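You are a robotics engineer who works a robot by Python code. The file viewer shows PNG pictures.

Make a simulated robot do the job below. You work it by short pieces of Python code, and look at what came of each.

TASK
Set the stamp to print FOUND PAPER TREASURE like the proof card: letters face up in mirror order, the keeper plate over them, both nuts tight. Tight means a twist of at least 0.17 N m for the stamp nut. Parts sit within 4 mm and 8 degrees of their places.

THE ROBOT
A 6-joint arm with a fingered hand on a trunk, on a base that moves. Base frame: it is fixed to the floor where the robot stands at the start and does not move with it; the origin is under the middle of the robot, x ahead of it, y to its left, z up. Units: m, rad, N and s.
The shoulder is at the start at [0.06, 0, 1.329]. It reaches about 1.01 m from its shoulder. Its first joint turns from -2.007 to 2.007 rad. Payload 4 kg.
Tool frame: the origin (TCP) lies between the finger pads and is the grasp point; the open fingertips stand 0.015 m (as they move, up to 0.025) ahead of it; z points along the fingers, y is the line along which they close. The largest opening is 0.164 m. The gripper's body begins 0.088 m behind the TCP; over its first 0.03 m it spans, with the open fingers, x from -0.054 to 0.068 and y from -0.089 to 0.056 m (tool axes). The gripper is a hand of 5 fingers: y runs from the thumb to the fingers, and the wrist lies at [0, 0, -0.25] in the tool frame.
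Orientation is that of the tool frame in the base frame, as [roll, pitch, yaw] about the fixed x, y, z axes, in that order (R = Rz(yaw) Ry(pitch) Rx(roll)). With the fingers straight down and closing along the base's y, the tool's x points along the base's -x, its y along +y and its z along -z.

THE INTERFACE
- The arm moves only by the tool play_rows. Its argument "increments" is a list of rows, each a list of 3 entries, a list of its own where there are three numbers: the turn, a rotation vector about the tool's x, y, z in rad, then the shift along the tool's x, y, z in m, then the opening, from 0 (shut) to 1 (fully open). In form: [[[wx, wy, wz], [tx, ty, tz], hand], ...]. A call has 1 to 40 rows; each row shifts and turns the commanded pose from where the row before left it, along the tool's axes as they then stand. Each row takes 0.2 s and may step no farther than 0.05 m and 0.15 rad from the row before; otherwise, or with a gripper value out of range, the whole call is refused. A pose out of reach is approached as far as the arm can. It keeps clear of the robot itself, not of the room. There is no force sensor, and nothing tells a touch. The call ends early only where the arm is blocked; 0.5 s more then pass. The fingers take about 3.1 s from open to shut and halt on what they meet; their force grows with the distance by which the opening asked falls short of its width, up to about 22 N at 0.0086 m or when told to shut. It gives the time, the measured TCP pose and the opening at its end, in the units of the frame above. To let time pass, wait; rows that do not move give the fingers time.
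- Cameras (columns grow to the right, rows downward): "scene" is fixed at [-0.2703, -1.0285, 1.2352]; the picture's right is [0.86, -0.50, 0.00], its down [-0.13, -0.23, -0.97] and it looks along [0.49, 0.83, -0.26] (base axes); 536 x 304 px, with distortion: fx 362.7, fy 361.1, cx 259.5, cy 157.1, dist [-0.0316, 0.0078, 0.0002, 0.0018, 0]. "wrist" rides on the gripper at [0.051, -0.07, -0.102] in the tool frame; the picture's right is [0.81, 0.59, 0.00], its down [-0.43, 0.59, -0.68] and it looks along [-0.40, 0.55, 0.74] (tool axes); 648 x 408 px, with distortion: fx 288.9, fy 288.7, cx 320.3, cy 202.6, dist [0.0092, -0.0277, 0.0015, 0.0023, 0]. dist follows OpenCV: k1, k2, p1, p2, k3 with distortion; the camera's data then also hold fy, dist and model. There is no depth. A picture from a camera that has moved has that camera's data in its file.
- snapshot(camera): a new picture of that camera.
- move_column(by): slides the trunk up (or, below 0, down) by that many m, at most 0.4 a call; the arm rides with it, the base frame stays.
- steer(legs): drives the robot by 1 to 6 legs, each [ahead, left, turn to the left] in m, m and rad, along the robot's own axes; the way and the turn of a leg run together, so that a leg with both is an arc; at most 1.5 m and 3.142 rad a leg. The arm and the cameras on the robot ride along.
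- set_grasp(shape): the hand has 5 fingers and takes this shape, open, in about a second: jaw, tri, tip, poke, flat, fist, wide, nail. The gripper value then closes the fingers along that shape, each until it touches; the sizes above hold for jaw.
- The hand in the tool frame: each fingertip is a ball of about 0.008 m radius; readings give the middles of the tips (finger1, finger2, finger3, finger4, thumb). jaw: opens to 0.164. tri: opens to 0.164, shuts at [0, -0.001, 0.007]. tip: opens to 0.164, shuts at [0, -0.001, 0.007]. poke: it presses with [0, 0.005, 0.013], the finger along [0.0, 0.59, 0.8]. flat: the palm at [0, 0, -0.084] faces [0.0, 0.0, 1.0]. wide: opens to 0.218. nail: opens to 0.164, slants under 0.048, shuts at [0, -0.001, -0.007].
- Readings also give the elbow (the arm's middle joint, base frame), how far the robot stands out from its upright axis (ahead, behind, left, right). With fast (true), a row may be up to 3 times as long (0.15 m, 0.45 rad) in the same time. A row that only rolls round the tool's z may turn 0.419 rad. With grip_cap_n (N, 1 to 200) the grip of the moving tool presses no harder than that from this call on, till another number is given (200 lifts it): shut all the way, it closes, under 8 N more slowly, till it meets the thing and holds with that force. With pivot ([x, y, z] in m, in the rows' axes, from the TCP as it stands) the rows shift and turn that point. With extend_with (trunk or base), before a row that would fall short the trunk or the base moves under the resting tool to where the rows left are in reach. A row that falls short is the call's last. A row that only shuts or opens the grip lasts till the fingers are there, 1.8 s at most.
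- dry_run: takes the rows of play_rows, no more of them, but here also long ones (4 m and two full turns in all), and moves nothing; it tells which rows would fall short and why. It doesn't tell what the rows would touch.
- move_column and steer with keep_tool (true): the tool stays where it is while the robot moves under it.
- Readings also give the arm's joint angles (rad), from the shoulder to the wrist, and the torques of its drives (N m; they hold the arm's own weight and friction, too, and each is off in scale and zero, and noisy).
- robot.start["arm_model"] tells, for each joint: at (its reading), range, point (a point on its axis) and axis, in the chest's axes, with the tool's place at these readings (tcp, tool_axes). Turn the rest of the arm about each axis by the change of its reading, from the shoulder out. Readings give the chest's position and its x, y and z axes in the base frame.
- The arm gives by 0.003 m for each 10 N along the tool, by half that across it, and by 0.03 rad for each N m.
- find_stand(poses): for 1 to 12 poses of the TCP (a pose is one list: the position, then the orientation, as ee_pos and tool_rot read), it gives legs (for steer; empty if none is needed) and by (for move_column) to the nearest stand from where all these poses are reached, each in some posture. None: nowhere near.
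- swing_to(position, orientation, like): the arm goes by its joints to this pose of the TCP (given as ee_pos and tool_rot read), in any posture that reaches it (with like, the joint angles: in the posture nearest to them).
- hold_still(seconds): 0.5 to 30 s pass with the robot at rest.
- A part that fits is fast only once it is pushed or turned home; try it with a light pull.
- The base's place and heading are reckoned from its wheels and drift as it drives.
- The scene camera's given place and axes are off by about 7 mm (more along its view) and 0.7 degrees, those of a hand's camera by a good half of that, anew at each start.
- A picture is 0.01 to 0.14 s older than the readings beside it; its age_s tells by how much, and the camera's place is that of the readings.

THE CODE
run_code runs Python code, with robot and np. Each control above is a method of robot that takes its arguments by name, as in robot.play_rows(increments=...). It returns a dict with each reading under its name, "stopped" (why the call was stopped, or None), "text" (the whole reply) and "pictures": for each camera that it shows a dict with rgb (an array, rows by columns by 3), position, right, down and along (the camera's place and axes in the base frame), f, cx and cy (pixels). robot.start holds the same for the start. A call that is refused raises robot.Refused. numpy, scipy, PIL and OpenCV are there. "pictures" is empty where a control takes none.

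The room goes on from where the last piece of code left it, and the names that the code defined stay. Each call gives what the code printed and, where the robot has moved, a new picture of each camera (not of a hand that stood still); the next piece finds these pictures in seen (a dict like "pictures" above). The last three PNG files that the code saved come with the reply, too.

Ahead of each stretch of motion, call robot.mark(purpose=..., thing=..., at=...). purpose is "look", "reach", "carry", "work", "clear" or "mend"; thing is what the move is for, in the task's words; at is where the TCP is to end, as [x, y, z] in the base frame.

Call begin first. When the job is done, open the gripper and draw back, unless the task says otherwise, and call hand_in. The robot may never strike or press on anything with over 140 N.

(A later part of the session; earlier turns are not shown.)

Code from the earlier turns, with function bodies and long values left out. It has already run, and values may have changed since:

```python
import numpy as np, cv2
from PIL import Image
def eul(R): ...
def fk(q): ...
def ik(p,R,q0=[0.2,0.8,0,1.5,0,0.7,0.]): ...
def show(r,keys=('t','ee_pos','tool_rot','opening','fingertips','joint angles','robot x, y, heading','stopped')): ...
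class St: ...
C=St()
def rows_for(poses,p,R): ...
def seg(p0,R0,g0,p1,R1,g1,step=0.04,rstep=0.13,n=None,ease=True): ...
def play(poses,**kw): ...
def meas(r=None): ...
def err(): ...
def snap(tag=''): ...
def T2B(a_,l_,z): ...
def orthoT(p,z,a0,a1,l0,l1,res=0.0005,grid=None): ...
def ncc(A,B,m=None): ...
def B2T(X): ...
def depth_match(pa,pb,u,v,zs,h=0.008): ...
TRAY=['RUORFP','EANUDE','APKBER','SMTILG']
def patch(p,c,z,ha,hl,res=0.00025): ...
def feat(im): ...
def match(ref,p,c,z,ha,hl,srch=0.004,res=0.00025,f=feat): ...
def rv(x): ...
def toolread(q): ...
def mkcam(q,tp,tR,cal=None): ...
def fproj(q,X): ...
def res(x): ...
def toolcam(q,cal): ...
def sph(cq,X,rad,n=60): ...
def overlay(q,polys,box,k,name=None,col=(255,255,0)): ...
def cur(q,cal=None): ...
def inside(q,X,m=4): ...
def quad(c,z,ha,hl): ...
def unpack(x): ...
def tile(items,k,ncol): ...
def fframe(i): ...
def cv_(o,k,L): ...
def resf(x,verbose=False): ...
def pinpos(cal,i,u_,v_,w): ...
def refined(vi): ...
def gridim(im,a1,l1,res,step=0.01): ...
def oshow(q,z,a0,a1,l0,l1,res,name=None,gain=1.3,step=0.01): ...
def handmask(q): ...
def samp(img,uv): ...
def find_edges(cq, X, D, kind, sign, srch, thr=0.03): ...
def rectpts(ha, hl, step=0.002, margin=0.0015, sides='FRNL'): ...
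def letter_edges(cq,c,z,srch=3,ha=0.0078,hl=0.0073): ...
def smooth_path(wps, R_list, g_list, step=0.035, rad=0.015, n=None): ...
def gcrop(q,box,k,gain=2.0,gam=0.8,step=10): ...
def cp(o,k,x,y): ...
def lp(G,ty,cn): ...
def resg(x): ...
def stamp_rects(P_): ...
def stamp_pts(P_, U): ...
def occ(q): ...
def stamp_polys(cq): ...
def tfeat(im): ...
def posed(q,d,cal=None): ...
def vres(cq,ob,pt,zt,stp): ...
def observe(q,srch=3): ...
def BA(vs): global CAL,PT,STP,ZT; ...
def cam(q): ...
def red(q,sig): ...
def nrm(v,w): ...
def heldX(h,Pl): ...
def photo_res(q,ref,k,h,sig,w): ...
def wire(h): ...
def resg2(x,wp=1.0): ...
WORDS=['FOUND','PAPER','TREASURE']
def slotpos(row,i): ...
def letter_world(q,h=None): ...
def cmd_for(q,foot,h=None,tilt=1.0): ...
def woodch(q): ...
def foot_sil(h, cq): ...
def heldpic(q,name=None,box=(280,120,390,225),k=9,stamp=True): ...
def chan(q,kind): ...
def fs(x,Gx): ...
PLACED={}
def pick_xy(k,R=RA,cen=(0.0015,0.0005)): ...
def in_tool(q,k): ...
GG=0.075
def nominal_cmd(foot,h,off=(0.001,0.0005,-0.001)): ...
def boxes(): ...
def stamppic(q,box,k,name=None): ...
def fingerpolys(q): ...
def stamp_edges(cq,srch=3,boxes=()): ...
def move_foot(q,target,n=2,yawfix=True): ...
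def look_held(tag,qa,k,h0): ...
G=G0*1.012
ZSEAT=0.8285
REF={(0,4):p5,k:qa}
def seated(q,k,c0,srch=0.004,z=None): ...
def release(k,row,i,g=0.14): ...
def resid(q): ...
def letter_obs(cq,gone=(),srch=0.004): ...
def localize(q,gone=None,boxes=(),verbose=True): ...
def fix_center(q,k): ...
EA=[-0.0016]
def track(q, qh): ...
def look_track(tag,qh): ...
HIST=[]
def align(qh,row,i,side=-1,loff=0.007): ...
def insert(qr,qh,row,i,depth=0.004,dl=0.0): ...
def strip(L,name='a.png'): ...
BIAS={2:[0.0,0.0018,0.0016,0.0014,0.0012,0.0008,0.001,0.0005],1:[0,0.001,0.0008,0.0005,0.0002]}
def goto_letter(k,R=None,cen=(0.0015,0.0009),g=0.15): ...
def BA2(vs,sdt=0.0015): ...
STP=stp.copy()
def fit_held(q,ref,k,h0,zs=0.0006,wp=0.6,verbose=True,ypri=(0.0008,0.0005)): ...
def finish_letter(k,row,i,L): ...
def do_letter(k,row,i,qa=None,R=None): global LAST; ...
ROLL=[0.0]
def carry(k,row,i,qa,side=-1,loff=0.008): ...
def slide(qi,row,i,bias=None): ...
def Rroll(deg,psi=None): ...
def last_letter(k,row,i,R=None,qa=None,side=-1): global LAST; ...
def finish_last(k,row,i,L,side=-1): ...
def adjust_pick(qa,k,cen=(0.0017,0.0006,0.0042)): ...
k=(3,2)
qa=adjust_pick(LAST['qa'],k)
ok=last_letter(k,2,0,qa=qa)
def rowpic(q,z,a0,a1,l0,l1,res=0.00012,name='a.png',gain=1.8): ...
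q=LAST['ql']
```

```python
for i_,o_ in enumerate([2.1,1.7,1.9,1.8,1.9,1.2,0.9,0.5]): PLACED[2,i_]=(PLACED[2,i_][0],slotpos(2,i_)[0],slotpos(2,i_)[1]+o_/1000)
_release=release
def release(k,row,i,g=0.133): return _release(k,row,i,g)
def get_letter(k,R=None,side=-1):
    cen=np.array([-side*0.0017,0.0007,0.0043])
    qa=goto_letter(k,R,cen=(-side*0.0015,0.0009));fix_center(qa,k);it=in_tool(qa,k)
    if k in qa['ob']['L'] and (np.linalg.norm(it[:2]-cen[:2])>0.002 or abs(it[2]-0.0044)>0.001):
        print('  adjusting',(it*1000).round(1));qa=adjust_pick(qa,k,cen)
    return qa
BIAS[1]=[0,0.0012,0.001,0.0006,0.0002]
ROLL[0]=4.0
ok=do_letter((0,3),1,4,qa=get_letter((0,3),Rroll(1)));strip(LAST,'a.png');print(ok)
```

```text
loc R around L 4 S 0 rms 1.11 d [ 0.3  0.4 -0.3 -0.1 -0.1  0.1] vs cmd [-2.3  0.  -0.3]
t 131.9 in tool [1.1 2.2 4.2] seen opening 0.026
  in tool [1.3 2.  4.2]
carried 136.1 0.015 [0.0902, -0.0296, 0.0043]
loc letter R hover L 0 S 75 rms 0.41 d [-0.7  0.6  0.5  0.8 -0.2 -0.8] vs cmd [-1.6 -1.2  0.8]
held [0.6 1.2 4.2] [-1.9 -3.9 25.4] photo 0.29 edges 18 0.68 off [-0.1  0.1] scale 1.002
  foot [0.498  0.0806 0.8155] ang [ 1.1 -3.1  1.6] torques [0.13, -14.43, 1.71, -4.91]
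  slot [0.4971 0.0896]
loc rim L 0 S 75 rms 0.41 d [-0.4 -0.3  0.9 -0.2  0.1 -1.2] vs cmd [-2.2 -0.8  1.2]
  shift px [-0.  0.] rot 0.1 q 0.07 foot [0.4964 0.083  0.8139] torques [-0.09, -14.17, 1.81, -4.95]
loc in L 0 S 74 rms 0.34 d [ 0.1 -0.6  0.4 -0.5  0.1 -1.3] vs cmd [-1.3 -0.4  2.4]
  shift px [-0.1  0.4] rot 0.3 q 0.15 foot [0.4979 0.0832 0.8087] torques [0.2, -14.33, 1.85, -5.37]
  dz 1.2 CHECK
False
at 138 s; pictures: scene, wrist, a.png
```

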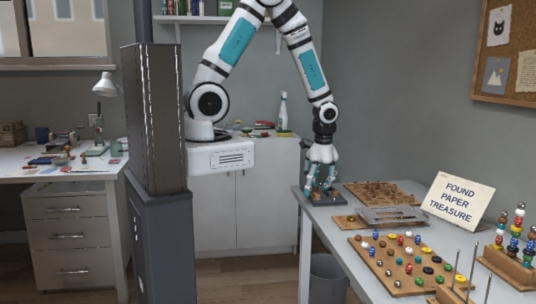

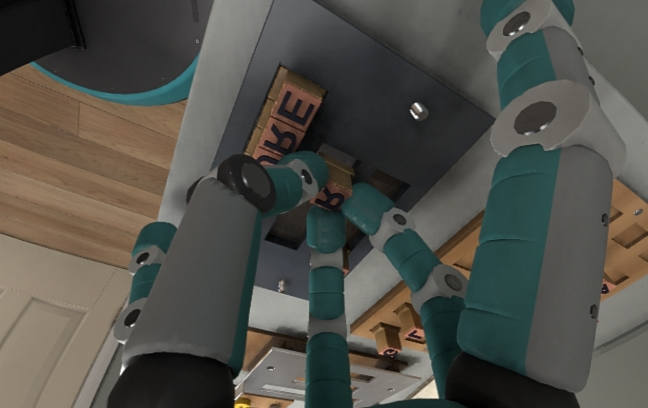

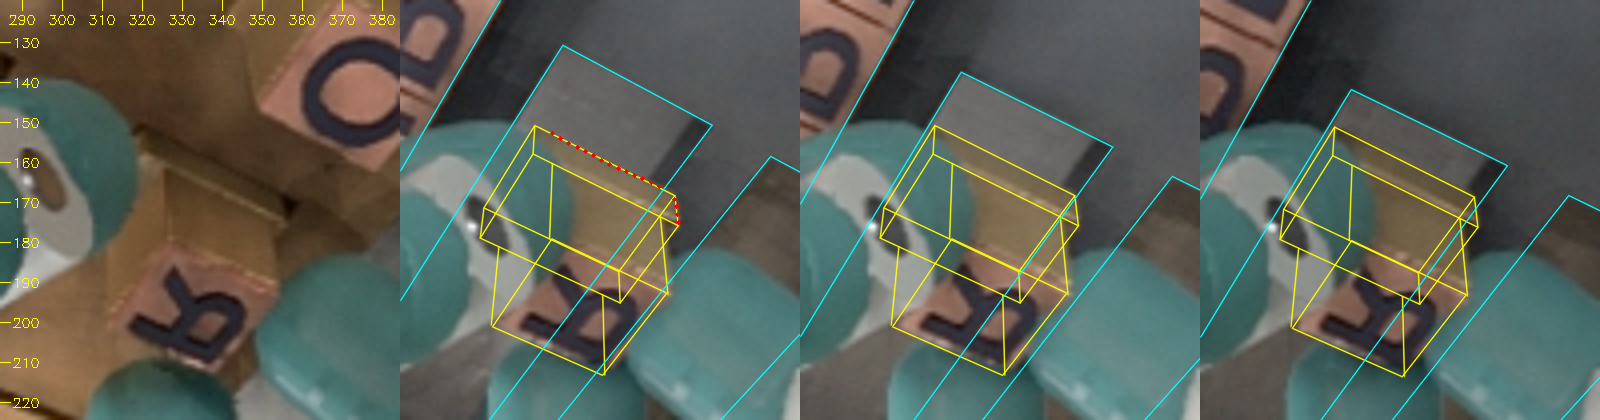

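```python
def insert(qr,qh,row,i,depth=0.0042,dl=0.0):
    sp=slotpos(row,i);foot,ang=letter_world(qr);da=sp[0]-foot[0]-0.45*(EA[0]-qr['e'][0])
    t1=C.p+T2B(da,dl,-(foot[2]-STP[3])*0.5);t2=C.p+T2B(da,dl,STP[3]-depth-foot[2])
    play([(t1,C.R,GG)]+seg(t1,C.R,GG,t2,C.R,GG,n=2))
    q=look_track('in',qh);f2,an2=letter_world(q);sh=np.linalg.norm(q['sh'][:2]-qr['sh'][:2])
    dz=q['e'][2]-qr['e'][2];ok=not(dz>0.0011 and sh>0.8) and dz<0.002 and sh<2.0 and abs(q['sh'][2])<0.05 and f2[2]<STP[3]-0.0023
    print('  dz',round(dz*1000,1),'OK' if ok else 'CHECK');return q,ok
def slide(qi,row,i,bias=None):
    sp=slotpos(row,i);foot,ang=letter_world(qi);bias=BIAS[row][i] if bias is None else bias
    lean=-np.radians(ang[0])*G[6]
    dl=sp[1]+bias-(foot[1]+0.5*lean)
    tg=C.p+T2B(float(np.clip((sp[0]-foot[0])*0.5,-.0006,.0006)),dl,min(0,STP[3]-0.0035-foot[2]))
    if abs(dl)>0.0012: play(seg(C.p,C.R,GG,tg,C.R,GG,n=3 if abs(dl)>0.004 else 1))
slide(LAST['qi'],1,4);LAST['ql']=release((0,3),1,4);HIST.append(LAST);strip(LAST,'a.png')
k_,a_,l_=PLACED[1,4]
if abs(a_-slotpos(1,4)[0])<0.002 and abs(l_-slotpos(1,4)[1])<0.003 and l_!=slotpos(1,4)[1]:
    ok=do_letter((1,5),1,3,qa=get_letter((1,5),Rroll(2)));strip(LAST,'b.png');print(ok)
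```

```text
loc released L 0 S 69 rms 0.43 d [ 1.1  0.3 -0.2  0.5 -0.2 -0.8] vs cmd [-0.4 -1.   1.5]
released 0.0217 offset mm [-0.7 -0. ] score 0.94
loc E around L 4 S 0 rms 0.67 d [ 0.  -0.5  0.  -0.  -0.   0. ] vs cmd [-0.9 -0.7  0.7]
t 144.7 in tool [1.1 0.7 5.2] seen opening 0.0238
  in tool [1.3 0.5 5.2]
carried 148.7 0.0151 [0.0887, -0.0287, 0.0047]
loc letter E hover L 0 S 79 rms 0.71 d [-0.1 -0.7 -0.1  0.7 -1.3 -0.6] vs cmd [-1.8 -2.3  2.1]
held [0.8 1.2 5.1] [-4.  -2.9 24.7] photo 0.24 edges 18 0.43 off [-0.1  0.1] scale 1.008
  foot [0.4974 0.0639 0.817 ] ang [-0.5 -1.8  1.1] torques [0.26, -14.6, 1.86, -5.0]
  slot [0.4972 0.0742]
loc rim L 0 S 75 rms 0.59 d [-0.4 -0.3  0.1  0.4 -0.7 -0.4] vs cmd [-1.2 -2.4  0.8]
  shift px [0. 0.] rot 0.2 q 0.14 foot [0.4975 0.0672 0.8121] torques [0.3, -13.96, 1.82, -5.37]
loc in L 0 S 59 rms 0.73 d [-0.4 -0.7 -0.3 -0.3 -0.5 -0.5] vs cmd [-1.3 -2.1  1. ]
  shift px [ 0. -0.] rot 0.3 q 0.17 foot [0.4971 0.0674 0.8075] torques [0.17, -14.57, 1.84, -4.35]
  dz 0.2 OK
loc released L 0 S 66 rms 0.42 d [ 0.5 -0.5 -0.4  0.4 -0.2 -0.9] vs cmd [-0.6 -1.8  1. ]
released 0.0208 offset mm [-0.9  0.9] score 0.97
True
at 153 s; pictures: scene, wrist, a.png, b.png
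```

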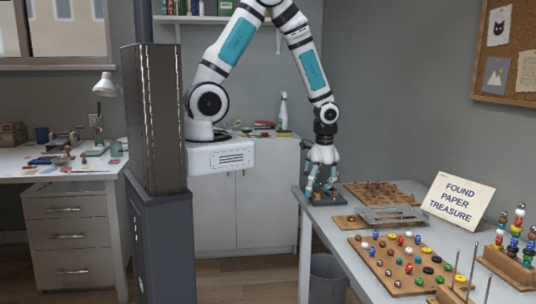

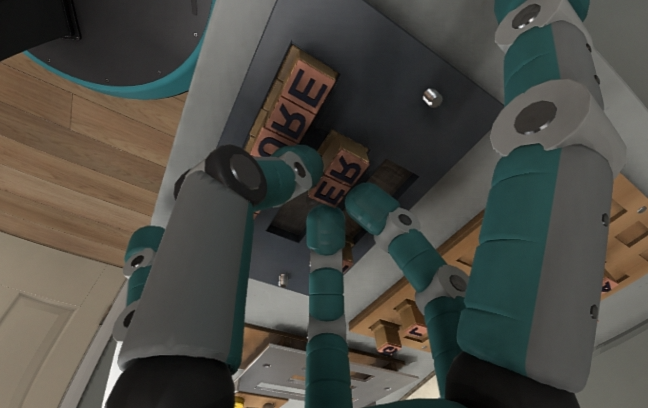

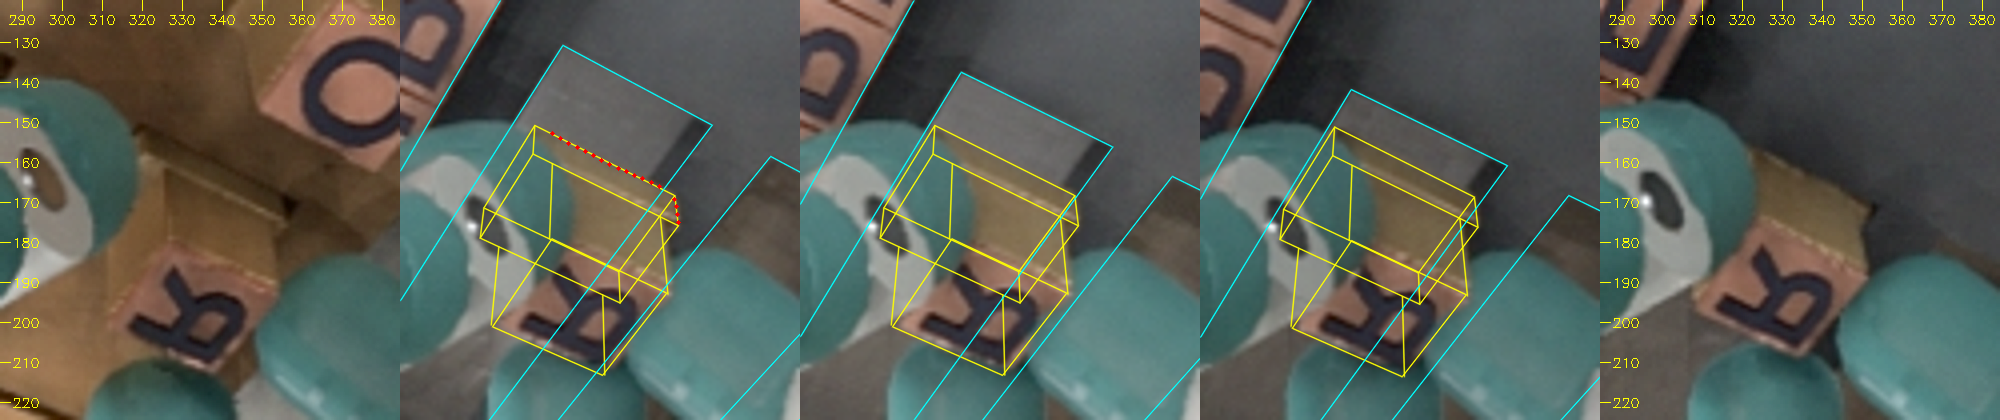

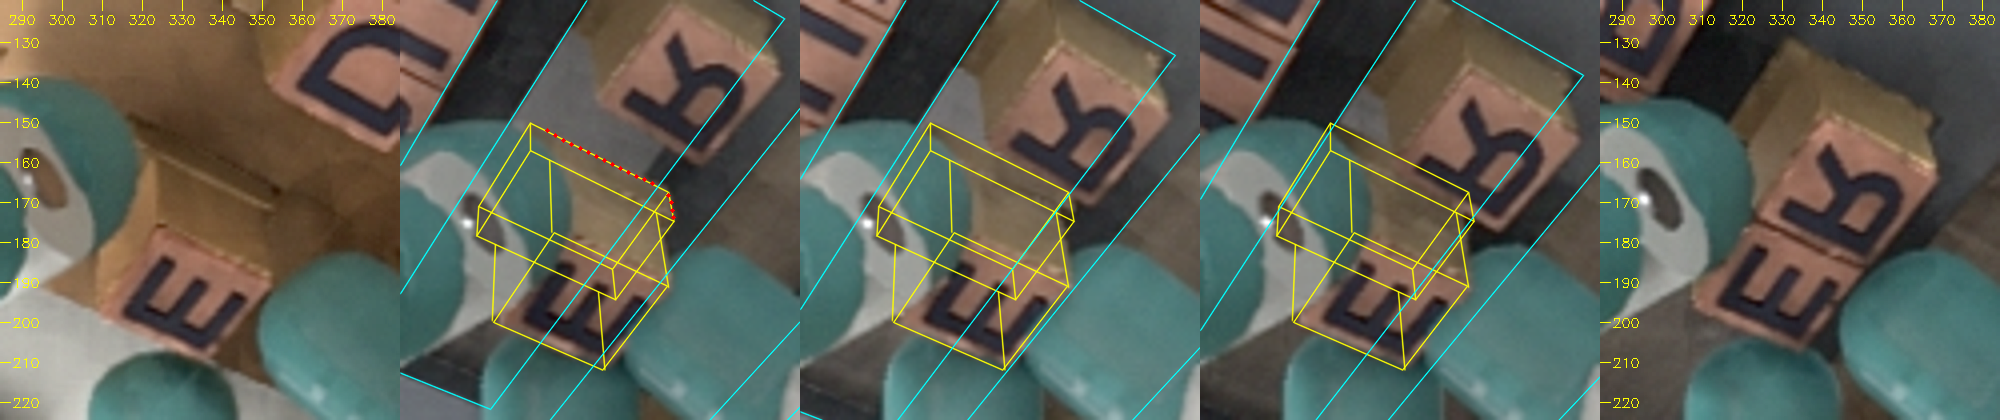

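```python
ok=do_letter((2,1),1,2,qa=get_letter((2,1),Rroll(1)));strip(LAST,'a.png');print(ok)
if ok:
    ROLL[0]=3.5
    ok=do_letter((1,1),1,1,qa=get_letter((1,1),Rroll(-1)));strip(LAST,'b.png');print(ok)
```

```text
loc P around L 3 S 68 rms 0.72 d [ 1.1 -0.1 -0.5  0.5 -0.4  0.3] vs cmd [-0.5 -1.5  1.4]
t 156.3 in tool [ 1.7 -0.1  5.9] seen opening 0.0247
  adjusting [2.7 0.7 5.9]
loc P around L 3 S 68 rms 0.76 d [ 1.5  0.1 -0.2  1.  -0.7  0.9] vs cmd [-0.9 -0.7  0.9]
  in tool [1.2 1.3 3.8]
carried 160.7 0.0154 [0.0888, -0.0296, 0.0051]
loc letter P hover L 0 S 73 rms 0.54 d [ 0.2 -0.6  0.1  0.1 -0.7 -0.8] vs cmd [-0.2 -1.8  1.1]
held [2.  1.7 4. ] [-3.8 -0.1 24.3] photo 0.17 edges 18 0.47 off [0.1 0.2] scale 0.997
  foot [0.4987 0.0499 0.8157] ang [0.2 1.  0.4] torques [-0.23, -14.62, 1.84, -5.09]
  slot [0.4972 0.0587]
loc rim L 0 S 70 rms 0.49 d [-0.1 -0.6  0.4 -0.3 -0.1 -1.4] vs cmd [-1.  -2.2  0.1]
  shift px [-0.3  0. ] rot -0.3 q 0.18 foot [0.497  0.0512 0.8124] torques [0.19, -14.26, 1.72, -5.1]
loc in L 0 S 68 rms 0.44 d [-0.3  0.3 -0.3 -0.2  0.1 -0.5] vs cmd [-1.3 -1.8  0.8]
  shift px [-0.3  0.1] rot 0.6 q 0.24 foot [0.497  0.0516 0.808 ] torques [-0.24, -14.47, 1.66, -5.25]
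  dz 0.7 OK
loc released L 0 S 67 rms 0.63 d [-0.1 -0.7  0.2 -0.3 -0.7 -0.2] vs cmd [-0.3 -2.   1.2]
released 0.021 offset mm [0.4 1.2] score 0.96
True
loc A around L 2 S 0 rms 0.68 d [-0.6 -0.  -0.5 -0.  -0.   0. ] vs cmd [-1.7 -1.7 -0.8]
t 168.4 in tool [2.5 0.9 3.7] seen opening 0.0265
  in tool [2.8 1.4 3.7]
carried 172.6 0.0166 [0.0945, -0.0313, 0.0039]
loc letter A hover L 0 S 83 rms 0.56 d [-0.1 -0.3  0.1  0.1 -0.8 -0.6] vs cmd [-0.6 -2.   0.5]
held [2.1 0.9 3.8] [-1.9  0.1 25.5] photo 0.29 edges 19 0.47 off [-0.   0.1] scale 1.007
  foot [0.4979 0.0344 0.8152] ang [1.6 0.5 2. ] torques [0.27, -14.53, 1.74, -5.09]
  slot [0.4972 0.0432]
loc rim L 0 S 81 rms 0.54 d [-0.1 -0.7  0.3 -0.2 -0.6 -0.7] vs cmd [-0.4 -2.4  0.9]
  shift px [ 0. -0.] rot 0.0 q 0.1 foot [0.4977 0.0358 0.8139] torques [-0.27, -13.7, 1.67, -5.09]
loc in L 0 S 77 rms 0.46 d [ 0.3 -0.5  0.1 -0.  -0.6 -1.3] vs cmd [-1.4 -2.   1.7]
  shift px [-0. -0.] rot 0.4 q 0.08 foot [0.4966 0.0362 0.808 ] torques [0.55, -14.62, 1.71, -4.69]
  dz 0.8 OK
loc released L 0 S 69 rms 0.48 d [ 1.3  0.4 -0.4  0.3 -0.8 -0.8] vs cmd [-0.4 -1.3  0.3]
released 0.0203 offset mm [1.5 0.7] score 0.96
True
at 176 s; pictures: scene, wrist, a.png, b.png
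```

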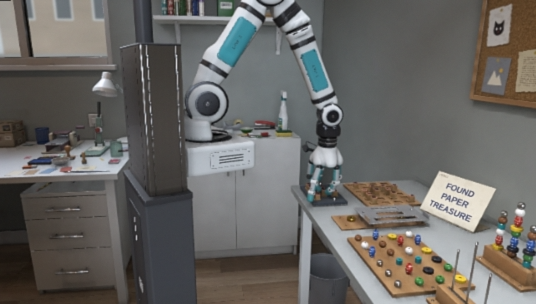

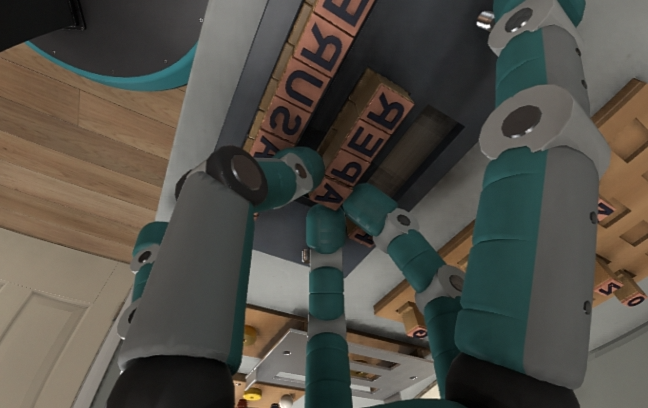

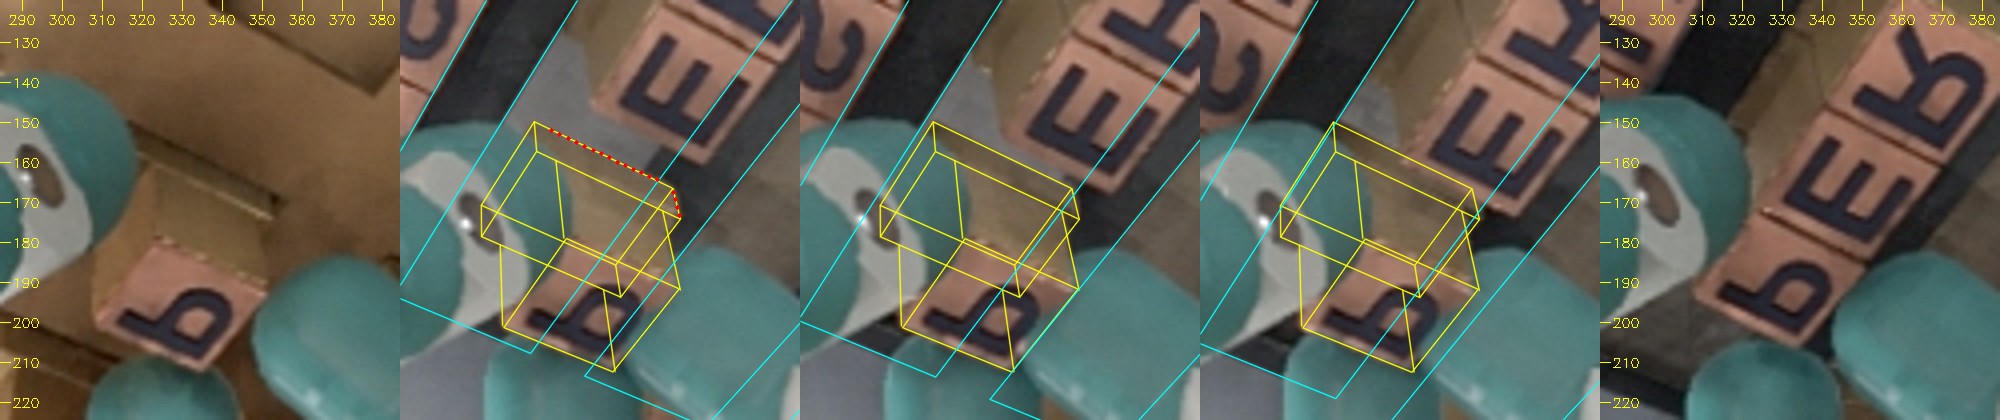

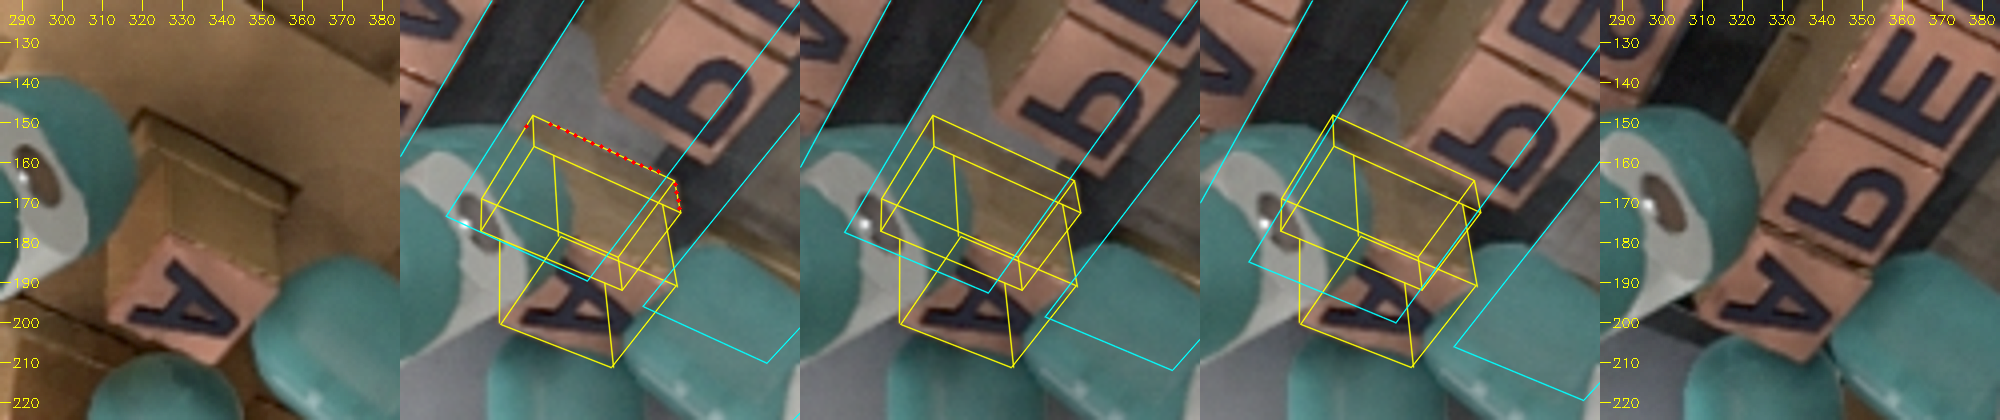

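```python
q=snap('A check');localize(q,boxes=boxes());print(q['rd']['fingertips'],q['rd']['opening'])
Image.fromarray(gcrop(q,(285,130,385,230),10)).save('b.png');rowpic(q,ZSEAT,0.47,0.525,0.01,0.11,res=0.0001)
```

```text
loc A check L 0 S 69 rms 0.46 d [ 1.3  0.4 -0.4  0.3 -0.8 -0.8] vs cmd [-0.4 -1.3  0.3]
[[0.0945, -0.0313, 0.0039], [0.0103, 0.0141, 0.0057], [-0.0087, 0.012, 0.0055], [-0.0892, -0.0293, 0.0055], [0.0, -0.0159, 0.0049]] 0.0203
at 176 s; pictures: b.png, a.png
```

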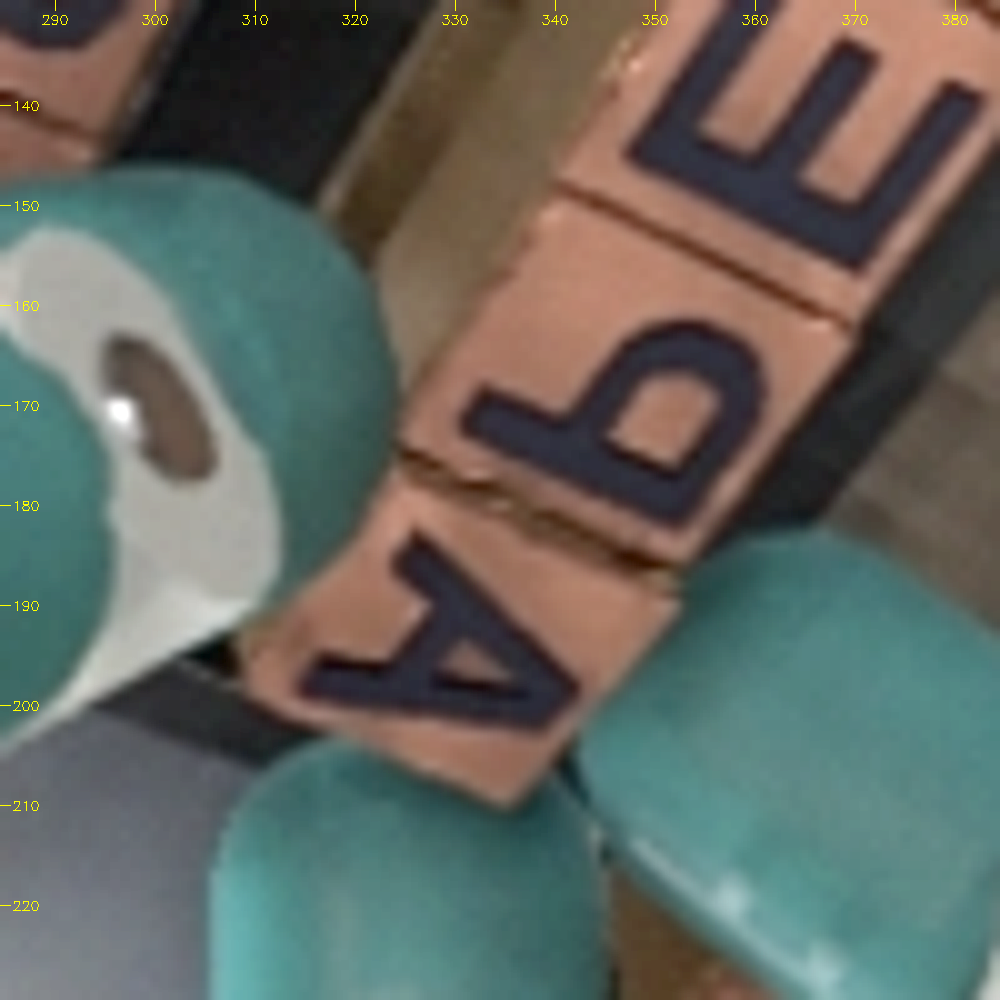

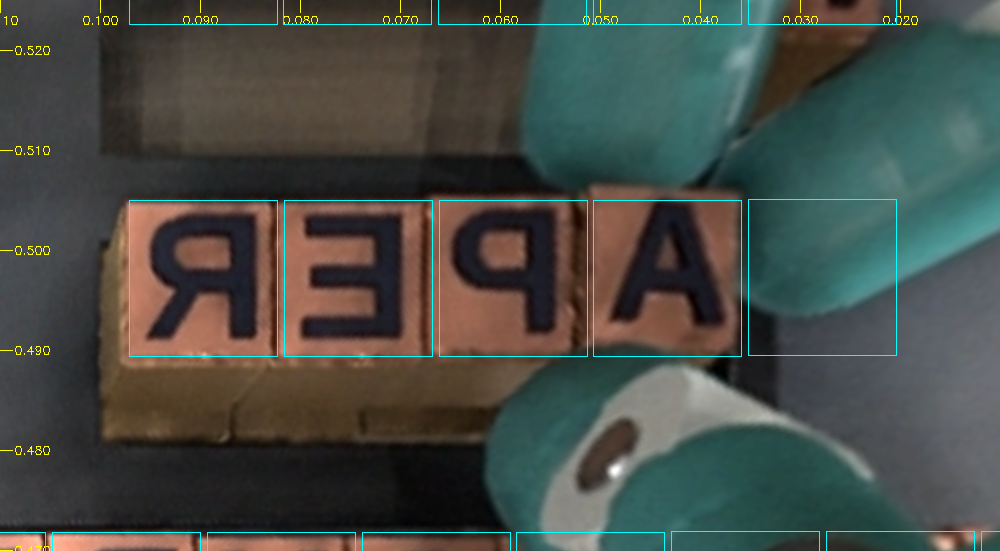

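```python
r=play([(C.p+[0,0,0.001],C.R,0.155)])
q=snap('A check');localize(q,boxes=boxes());print(q['rd']['fingertips'],q['rd']['opening'])
c,sc_=seated(q,(1,1),slotpos(1,1));print((c-slotpos(1,1))*1000,sc_);PLACED[1,1]=((1,1),c[0],c[1])
rowpic(q,ZSEAT,0.47,0.525,0.01,0.11,res=0.0001)
```

```text
loc A check L 0 S 71 rms 0.44 d [ 0.2 -0.4 -1.2  0.4 -0.7 -1.1] vs cmd [-0.9 -1.5  0.6]
[[0.0965, -0.0311, 0.0021], [0.0109, 0.0153, 0.0053], [-0.0102, 0.0145, 0.0068], [-0.0922, -0.0296, 0.0037], [0.0004, -0.0182, 0.0055]] 0.0245
[0.0282 1.6742] 0.936768651008606
at 177 s; pictures: scene, wrist, a.png
```

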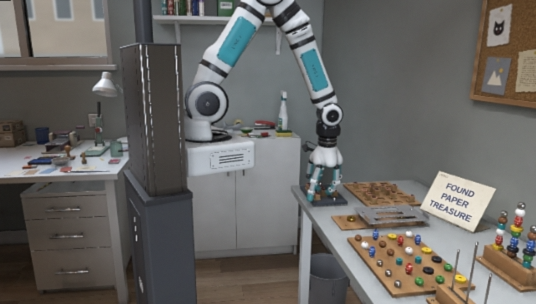

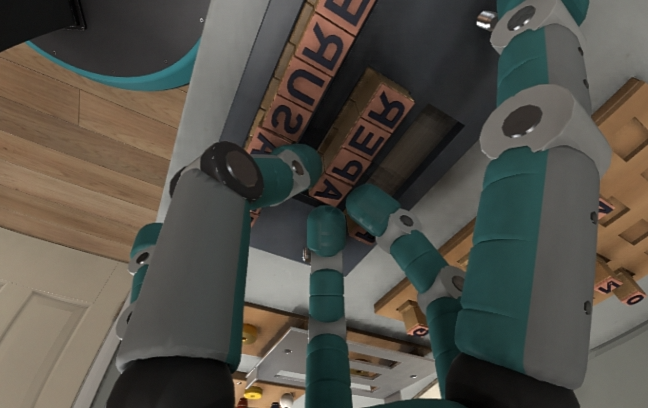

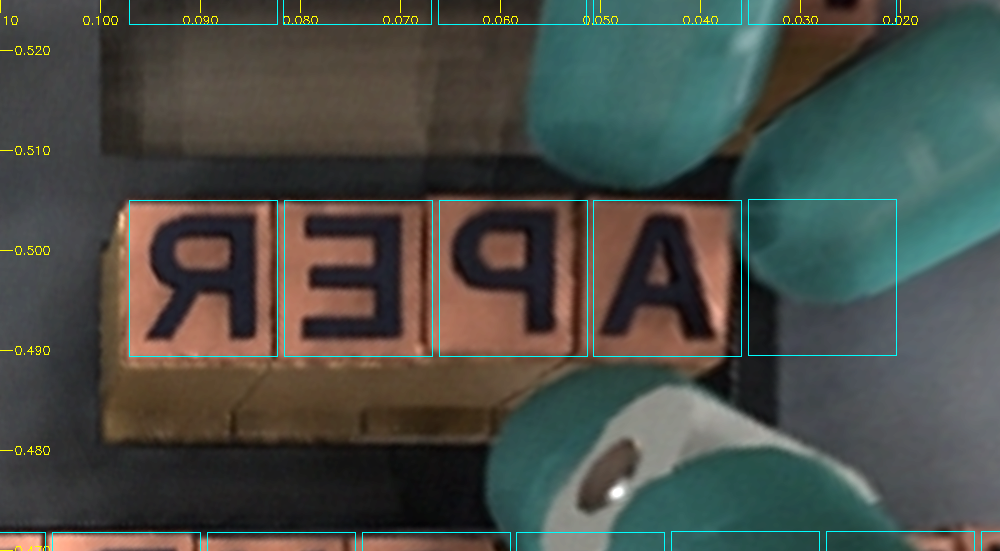

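```python
def release(k,row,i,g=0.145): return _release(k,row,i,g)
ROLL[0]=4.0
qa=get_letter((0,5),Rroll(2))
ok=last_letter((0,5),1,0,qa=qa);strip(LAST,'a.png');print(ok)
if ok: rowpic(LAST['ql'],ZSEAT,0.445,0.55,0.0,0.11,res=0.00012,name='b.png')
```

```text
loc P around L 2 S 0 rms 0.63 d [-0.4  0.2 -0.1 -0.  -0.  -0.1] vs cmd [-0.1 -1.3  1.7]
t 181.6 in tool [ 1.3 -0.3  6.2] seen opening 0.0269
  adjusting [ 1.6 -0.1  6.2]
loc P around L 2 S 0 rms 0.5 d [-0.2  0.7  0.  -0.1 -0.  -0. ] vs cmd [-0.1 -0.3  0.6]
  in tool [0.9 0.9 3.2]
carried 186.5 0.0138 [0.1021, -0.0335, -0.0018]
loc letter P hover L 0 S 57 rms 0.66 d [ 0.8 -0.4  0.4  0.3 -1.  -0.5] vs cmd [-2.2 -1.6  1.5]
held [1.9 0.3 3.2] [-1.9  0.2 24. ] photo 0.2 edges 19 1.24 off [-0.3  0.1] scale 0.998
  foot [0.4955 0.0222 0.8162] ang [2.1 0.8 0.6] torques [-0.11, -14.32, 1.82, -4.81]
  slot [0.4972 0.0277]
  gap centre 0.0284 play 1.1
loc rim L 0 S 76 rms 0.58 d [-0.2 -1.  -0.6 -0.5 -0.1 -0.5] vs cmd [-0.4 -2.2  1.8]
  shift px [0. 0.] rot -0.0 q 0.18 foot [0.4985 0.0277 0.8138] torques [-0.46, -14.73, 1.81, -4.72]
loc rim L 0 S 76 rms 0.59 d [-0.8  0.  -0.2 -0.2 -0.2 -0.5] vs cmd [-0.1 -1.8  1.9]
  shift px [-0.  0.] rot -0.0 q 0.13 foot [0.4974 0.0281 0.8136] torques [-0.22, -13.76, 1.76, -4.95]
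loc in L 0 S 75 rms 0.57 d [ 0.4  0.5 -0.3  0.1 -0.8 -0.7] vs cmd [-1.3 -1.8  3.2]
  shift px [-0.6 -1. ] rot 3.4 q 0.77 foot [0.4961 0.0288 0.8086] torques [0.08, -13.32, 1.84, -5.44]
  dz 1.3 CHECK
False
at 189 s; pictures: scene, wrist, a.png
```

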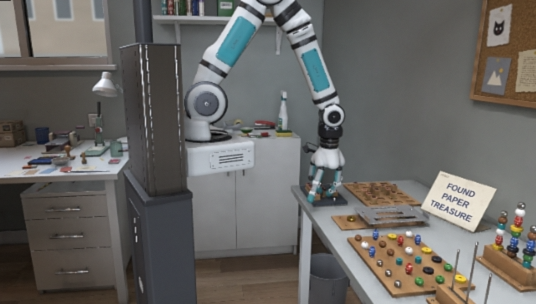

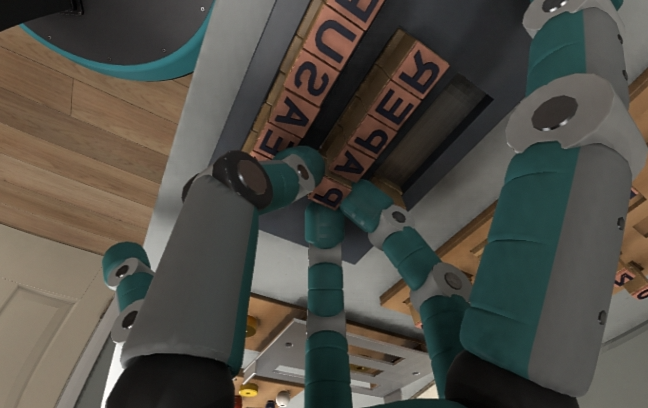

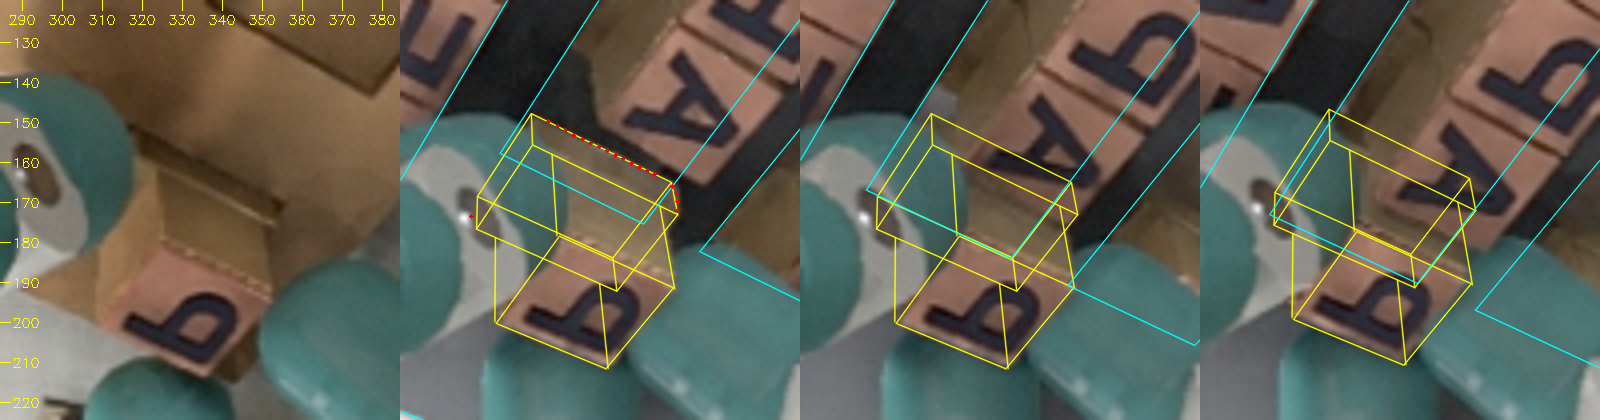

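```python
q=LAST['qi'];print(q['rd']['fingertips'],LAST['qr']['rd']['fingertips'])
Image.fromarray(np.hstack([gcrop(q_,(290,140,420,240),6) for q_ in (LAST['qr'],q)])).save('b.png')
rowpic(q,ZSEAT,0.47,0.55,0.0,0.08,res=0.0001)
```

```text
[[0.1021, -0.0335, -0.0018], [0.011, 0.0113, 0.0053], [-0.0078, 0.0095, 0.0053], [-0.106, -0.0347, -0.005], [-0.0001, -0.0158, 0.0074]] [[0.1021, -0.0335, -0.0018], [0.0103, 0.0126, 0.0075], [-0.0089, 0.0103, 0.0076], [-0.106, -0.0347, -0.005], [-0.0005, -0.0143, 0.0063]]
at 189 s; pictures: b.png, a.png
```

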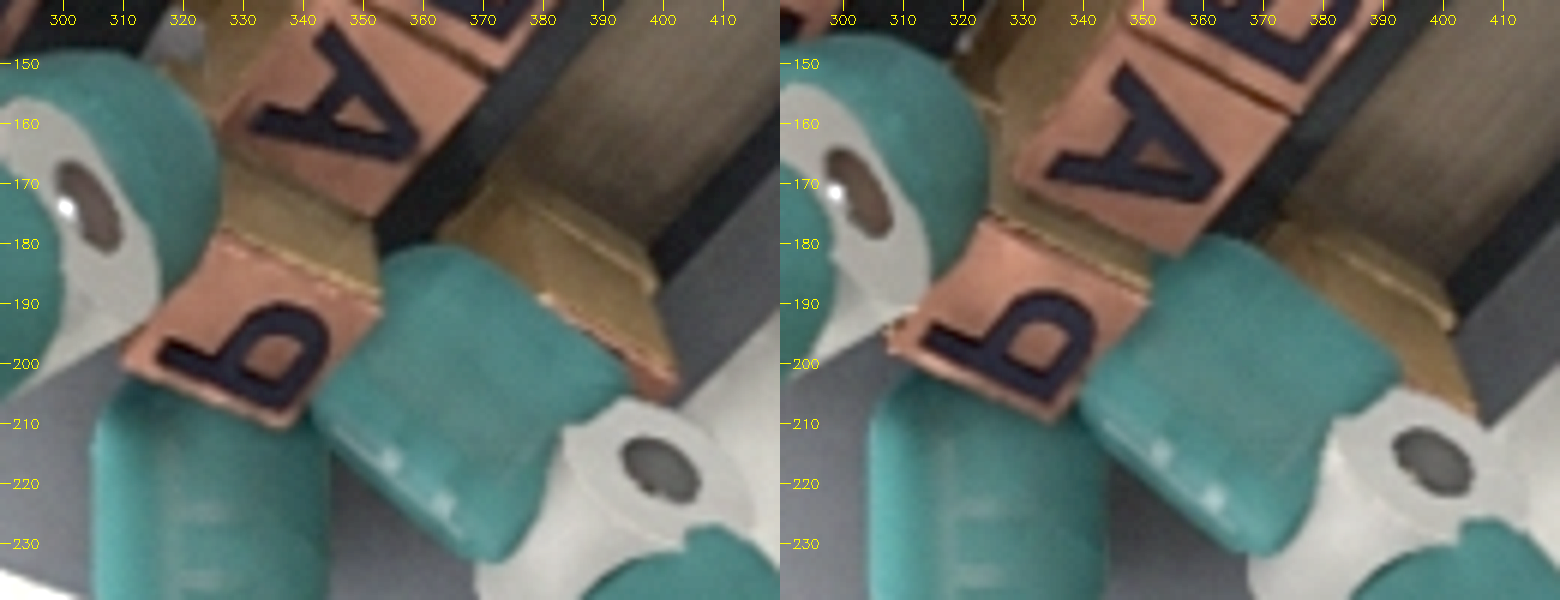

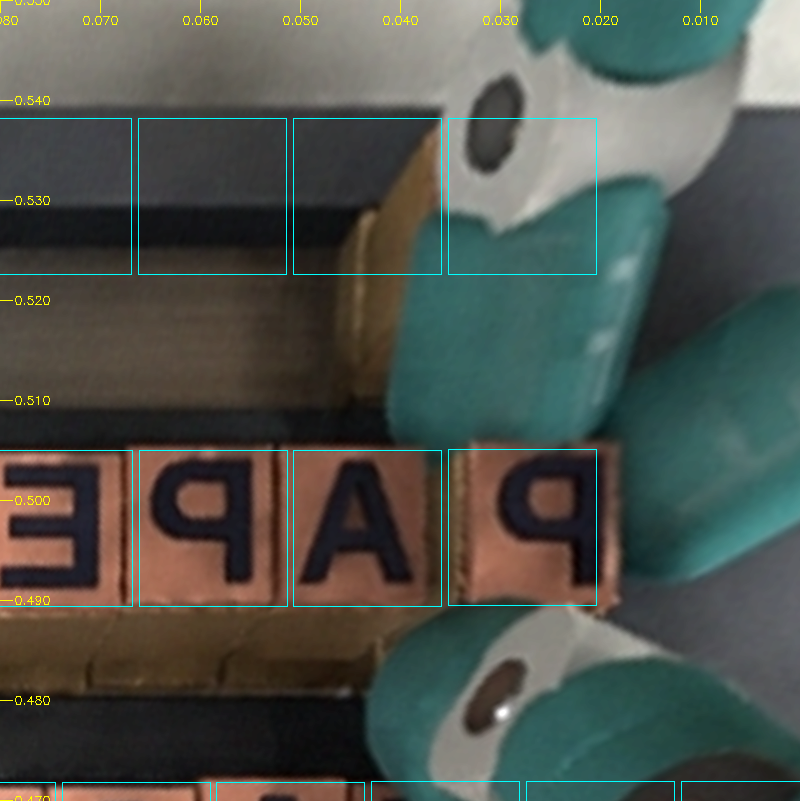

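```python
r=play([(C.p+T2B(-0.0011,0,0),C.R,GG)])
q=look_track('in2',LAST['qh']);print(q['rd']['fingertips'],q['e'])
Image.fromarray(np.hstack([gcrop(q_,(290,140,420,240),6) for q_ in (LAST['qi'],q)])).save('b.png')
```

```text
loc in2 L 0 S 59 rms 0.6 d [-0.  -0.6 -0.3  0.3 -1.  -0.5] vs cmd [-1.1 -2.   3.2]
  shift px [-1.1 -1.5] rot 2.3 q 0.34 foot [0.4948 0.0287 0.8086] torques [0.51, -13.67, 1.84, -4.26]
[[0.1021, -0.0335, -0.0018], [0.011, 0.0113, 0.0053], [-0.0081, 0.0104, 0.0065], [-0.106, -0.0347, -0.005], [0.0001, -0.0143, 0.0067]] [-0.0011 -0.002   0.0032]
at 190 s; pictures: scene, wrist, b.png
```

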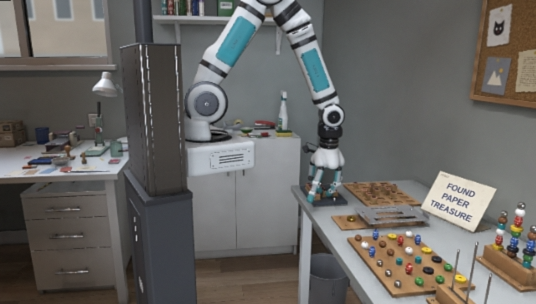

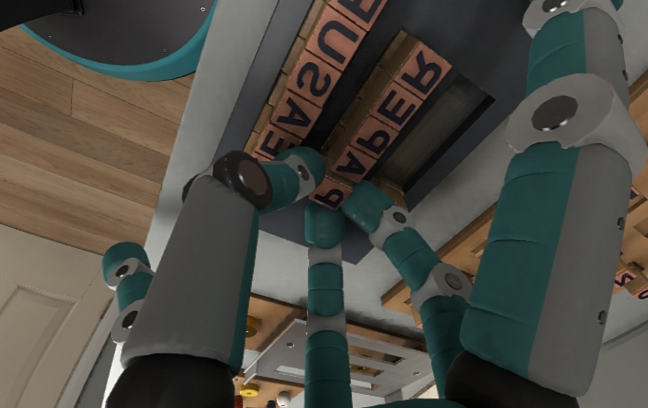

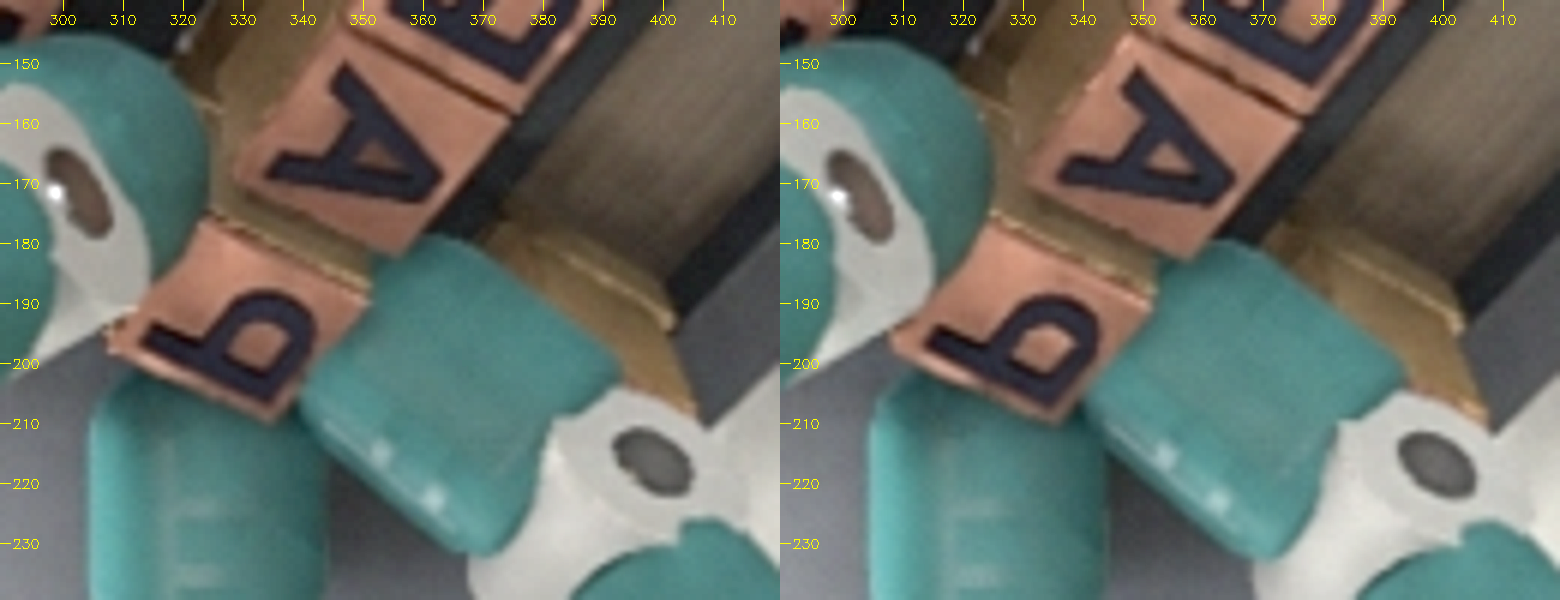

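```python
robot.mark(purpose='clear',thing='letter P',at=[float(x) for x in C.p+[0,0,0.03]])
t1=C.p+T2B(0.0012,0,0);t2=t1+T2B(0.0006,0,0.003)
r=play([(t1,C.R,0.12),(t1,C.R,0.12),(t2,C.R,0.148)])
sp=slotpos(1,0);PLACED[1,0]=((0,5),sp[0],sp[1])
q=snap('released');localize(q,boxes=boxes());c,sc_=seated(q,(0,5),sp);print((c-sp)*1000,sc_,r['fingertips'])
rowpic(q,ZSEAT,0.445,0.55,0.0,0.11,res=0.00012)
```

```text
loc released L 0 S 77 rms 0.58 d [ 0.2 -0.2 -0.7 -0.2 -0.5 -0.7] vs cmd [-0.8 -2.   2.6]
[-0.9467  1.4208] 0.9769219160079956 [[0.1021, -0.0335, -0.0018], [0.0106, 0.0133, 0.0051], [-0.0103, 0.013, 0.0056], [-0.106, -0.0347, -0.005], [0.0001, -0.0198, 0.0062]]
at 191 s; pictures: scene, wrist, a.png
```

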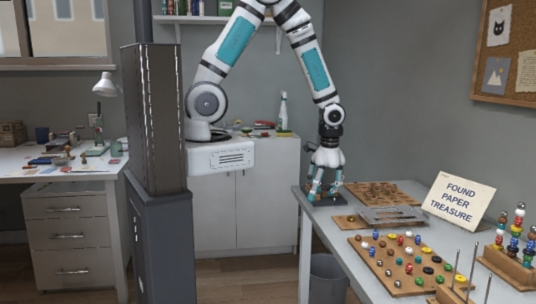

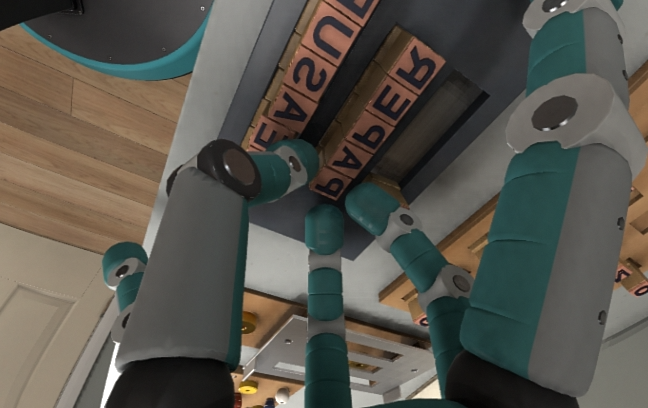

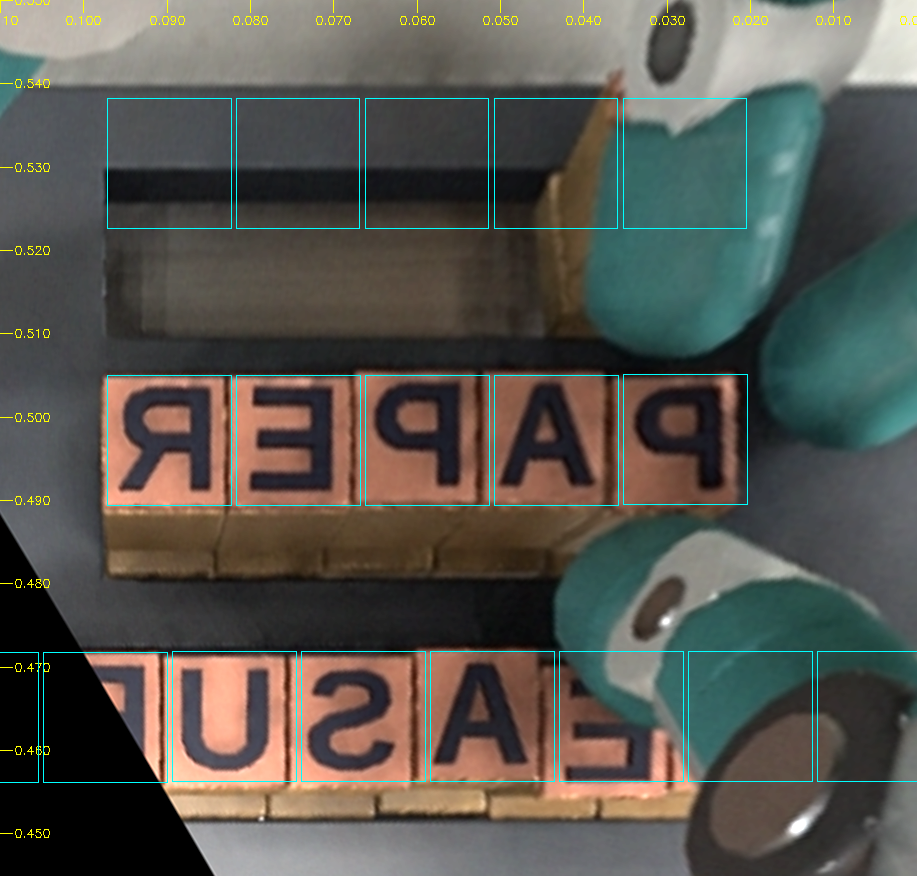

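```python
PLACED[1,0]=((0,5),c[0],c[1])
qq=dict(HIST[-1]['qh']);qq['h']=np.r_[-0.0017,0.0008,0.004,np.radians(3),0,np.radians(-24)];qq['he']=[]
heldpic(qq,'a.png',stamp=False)
```

```text
at 191 s; pictures: a.png
```

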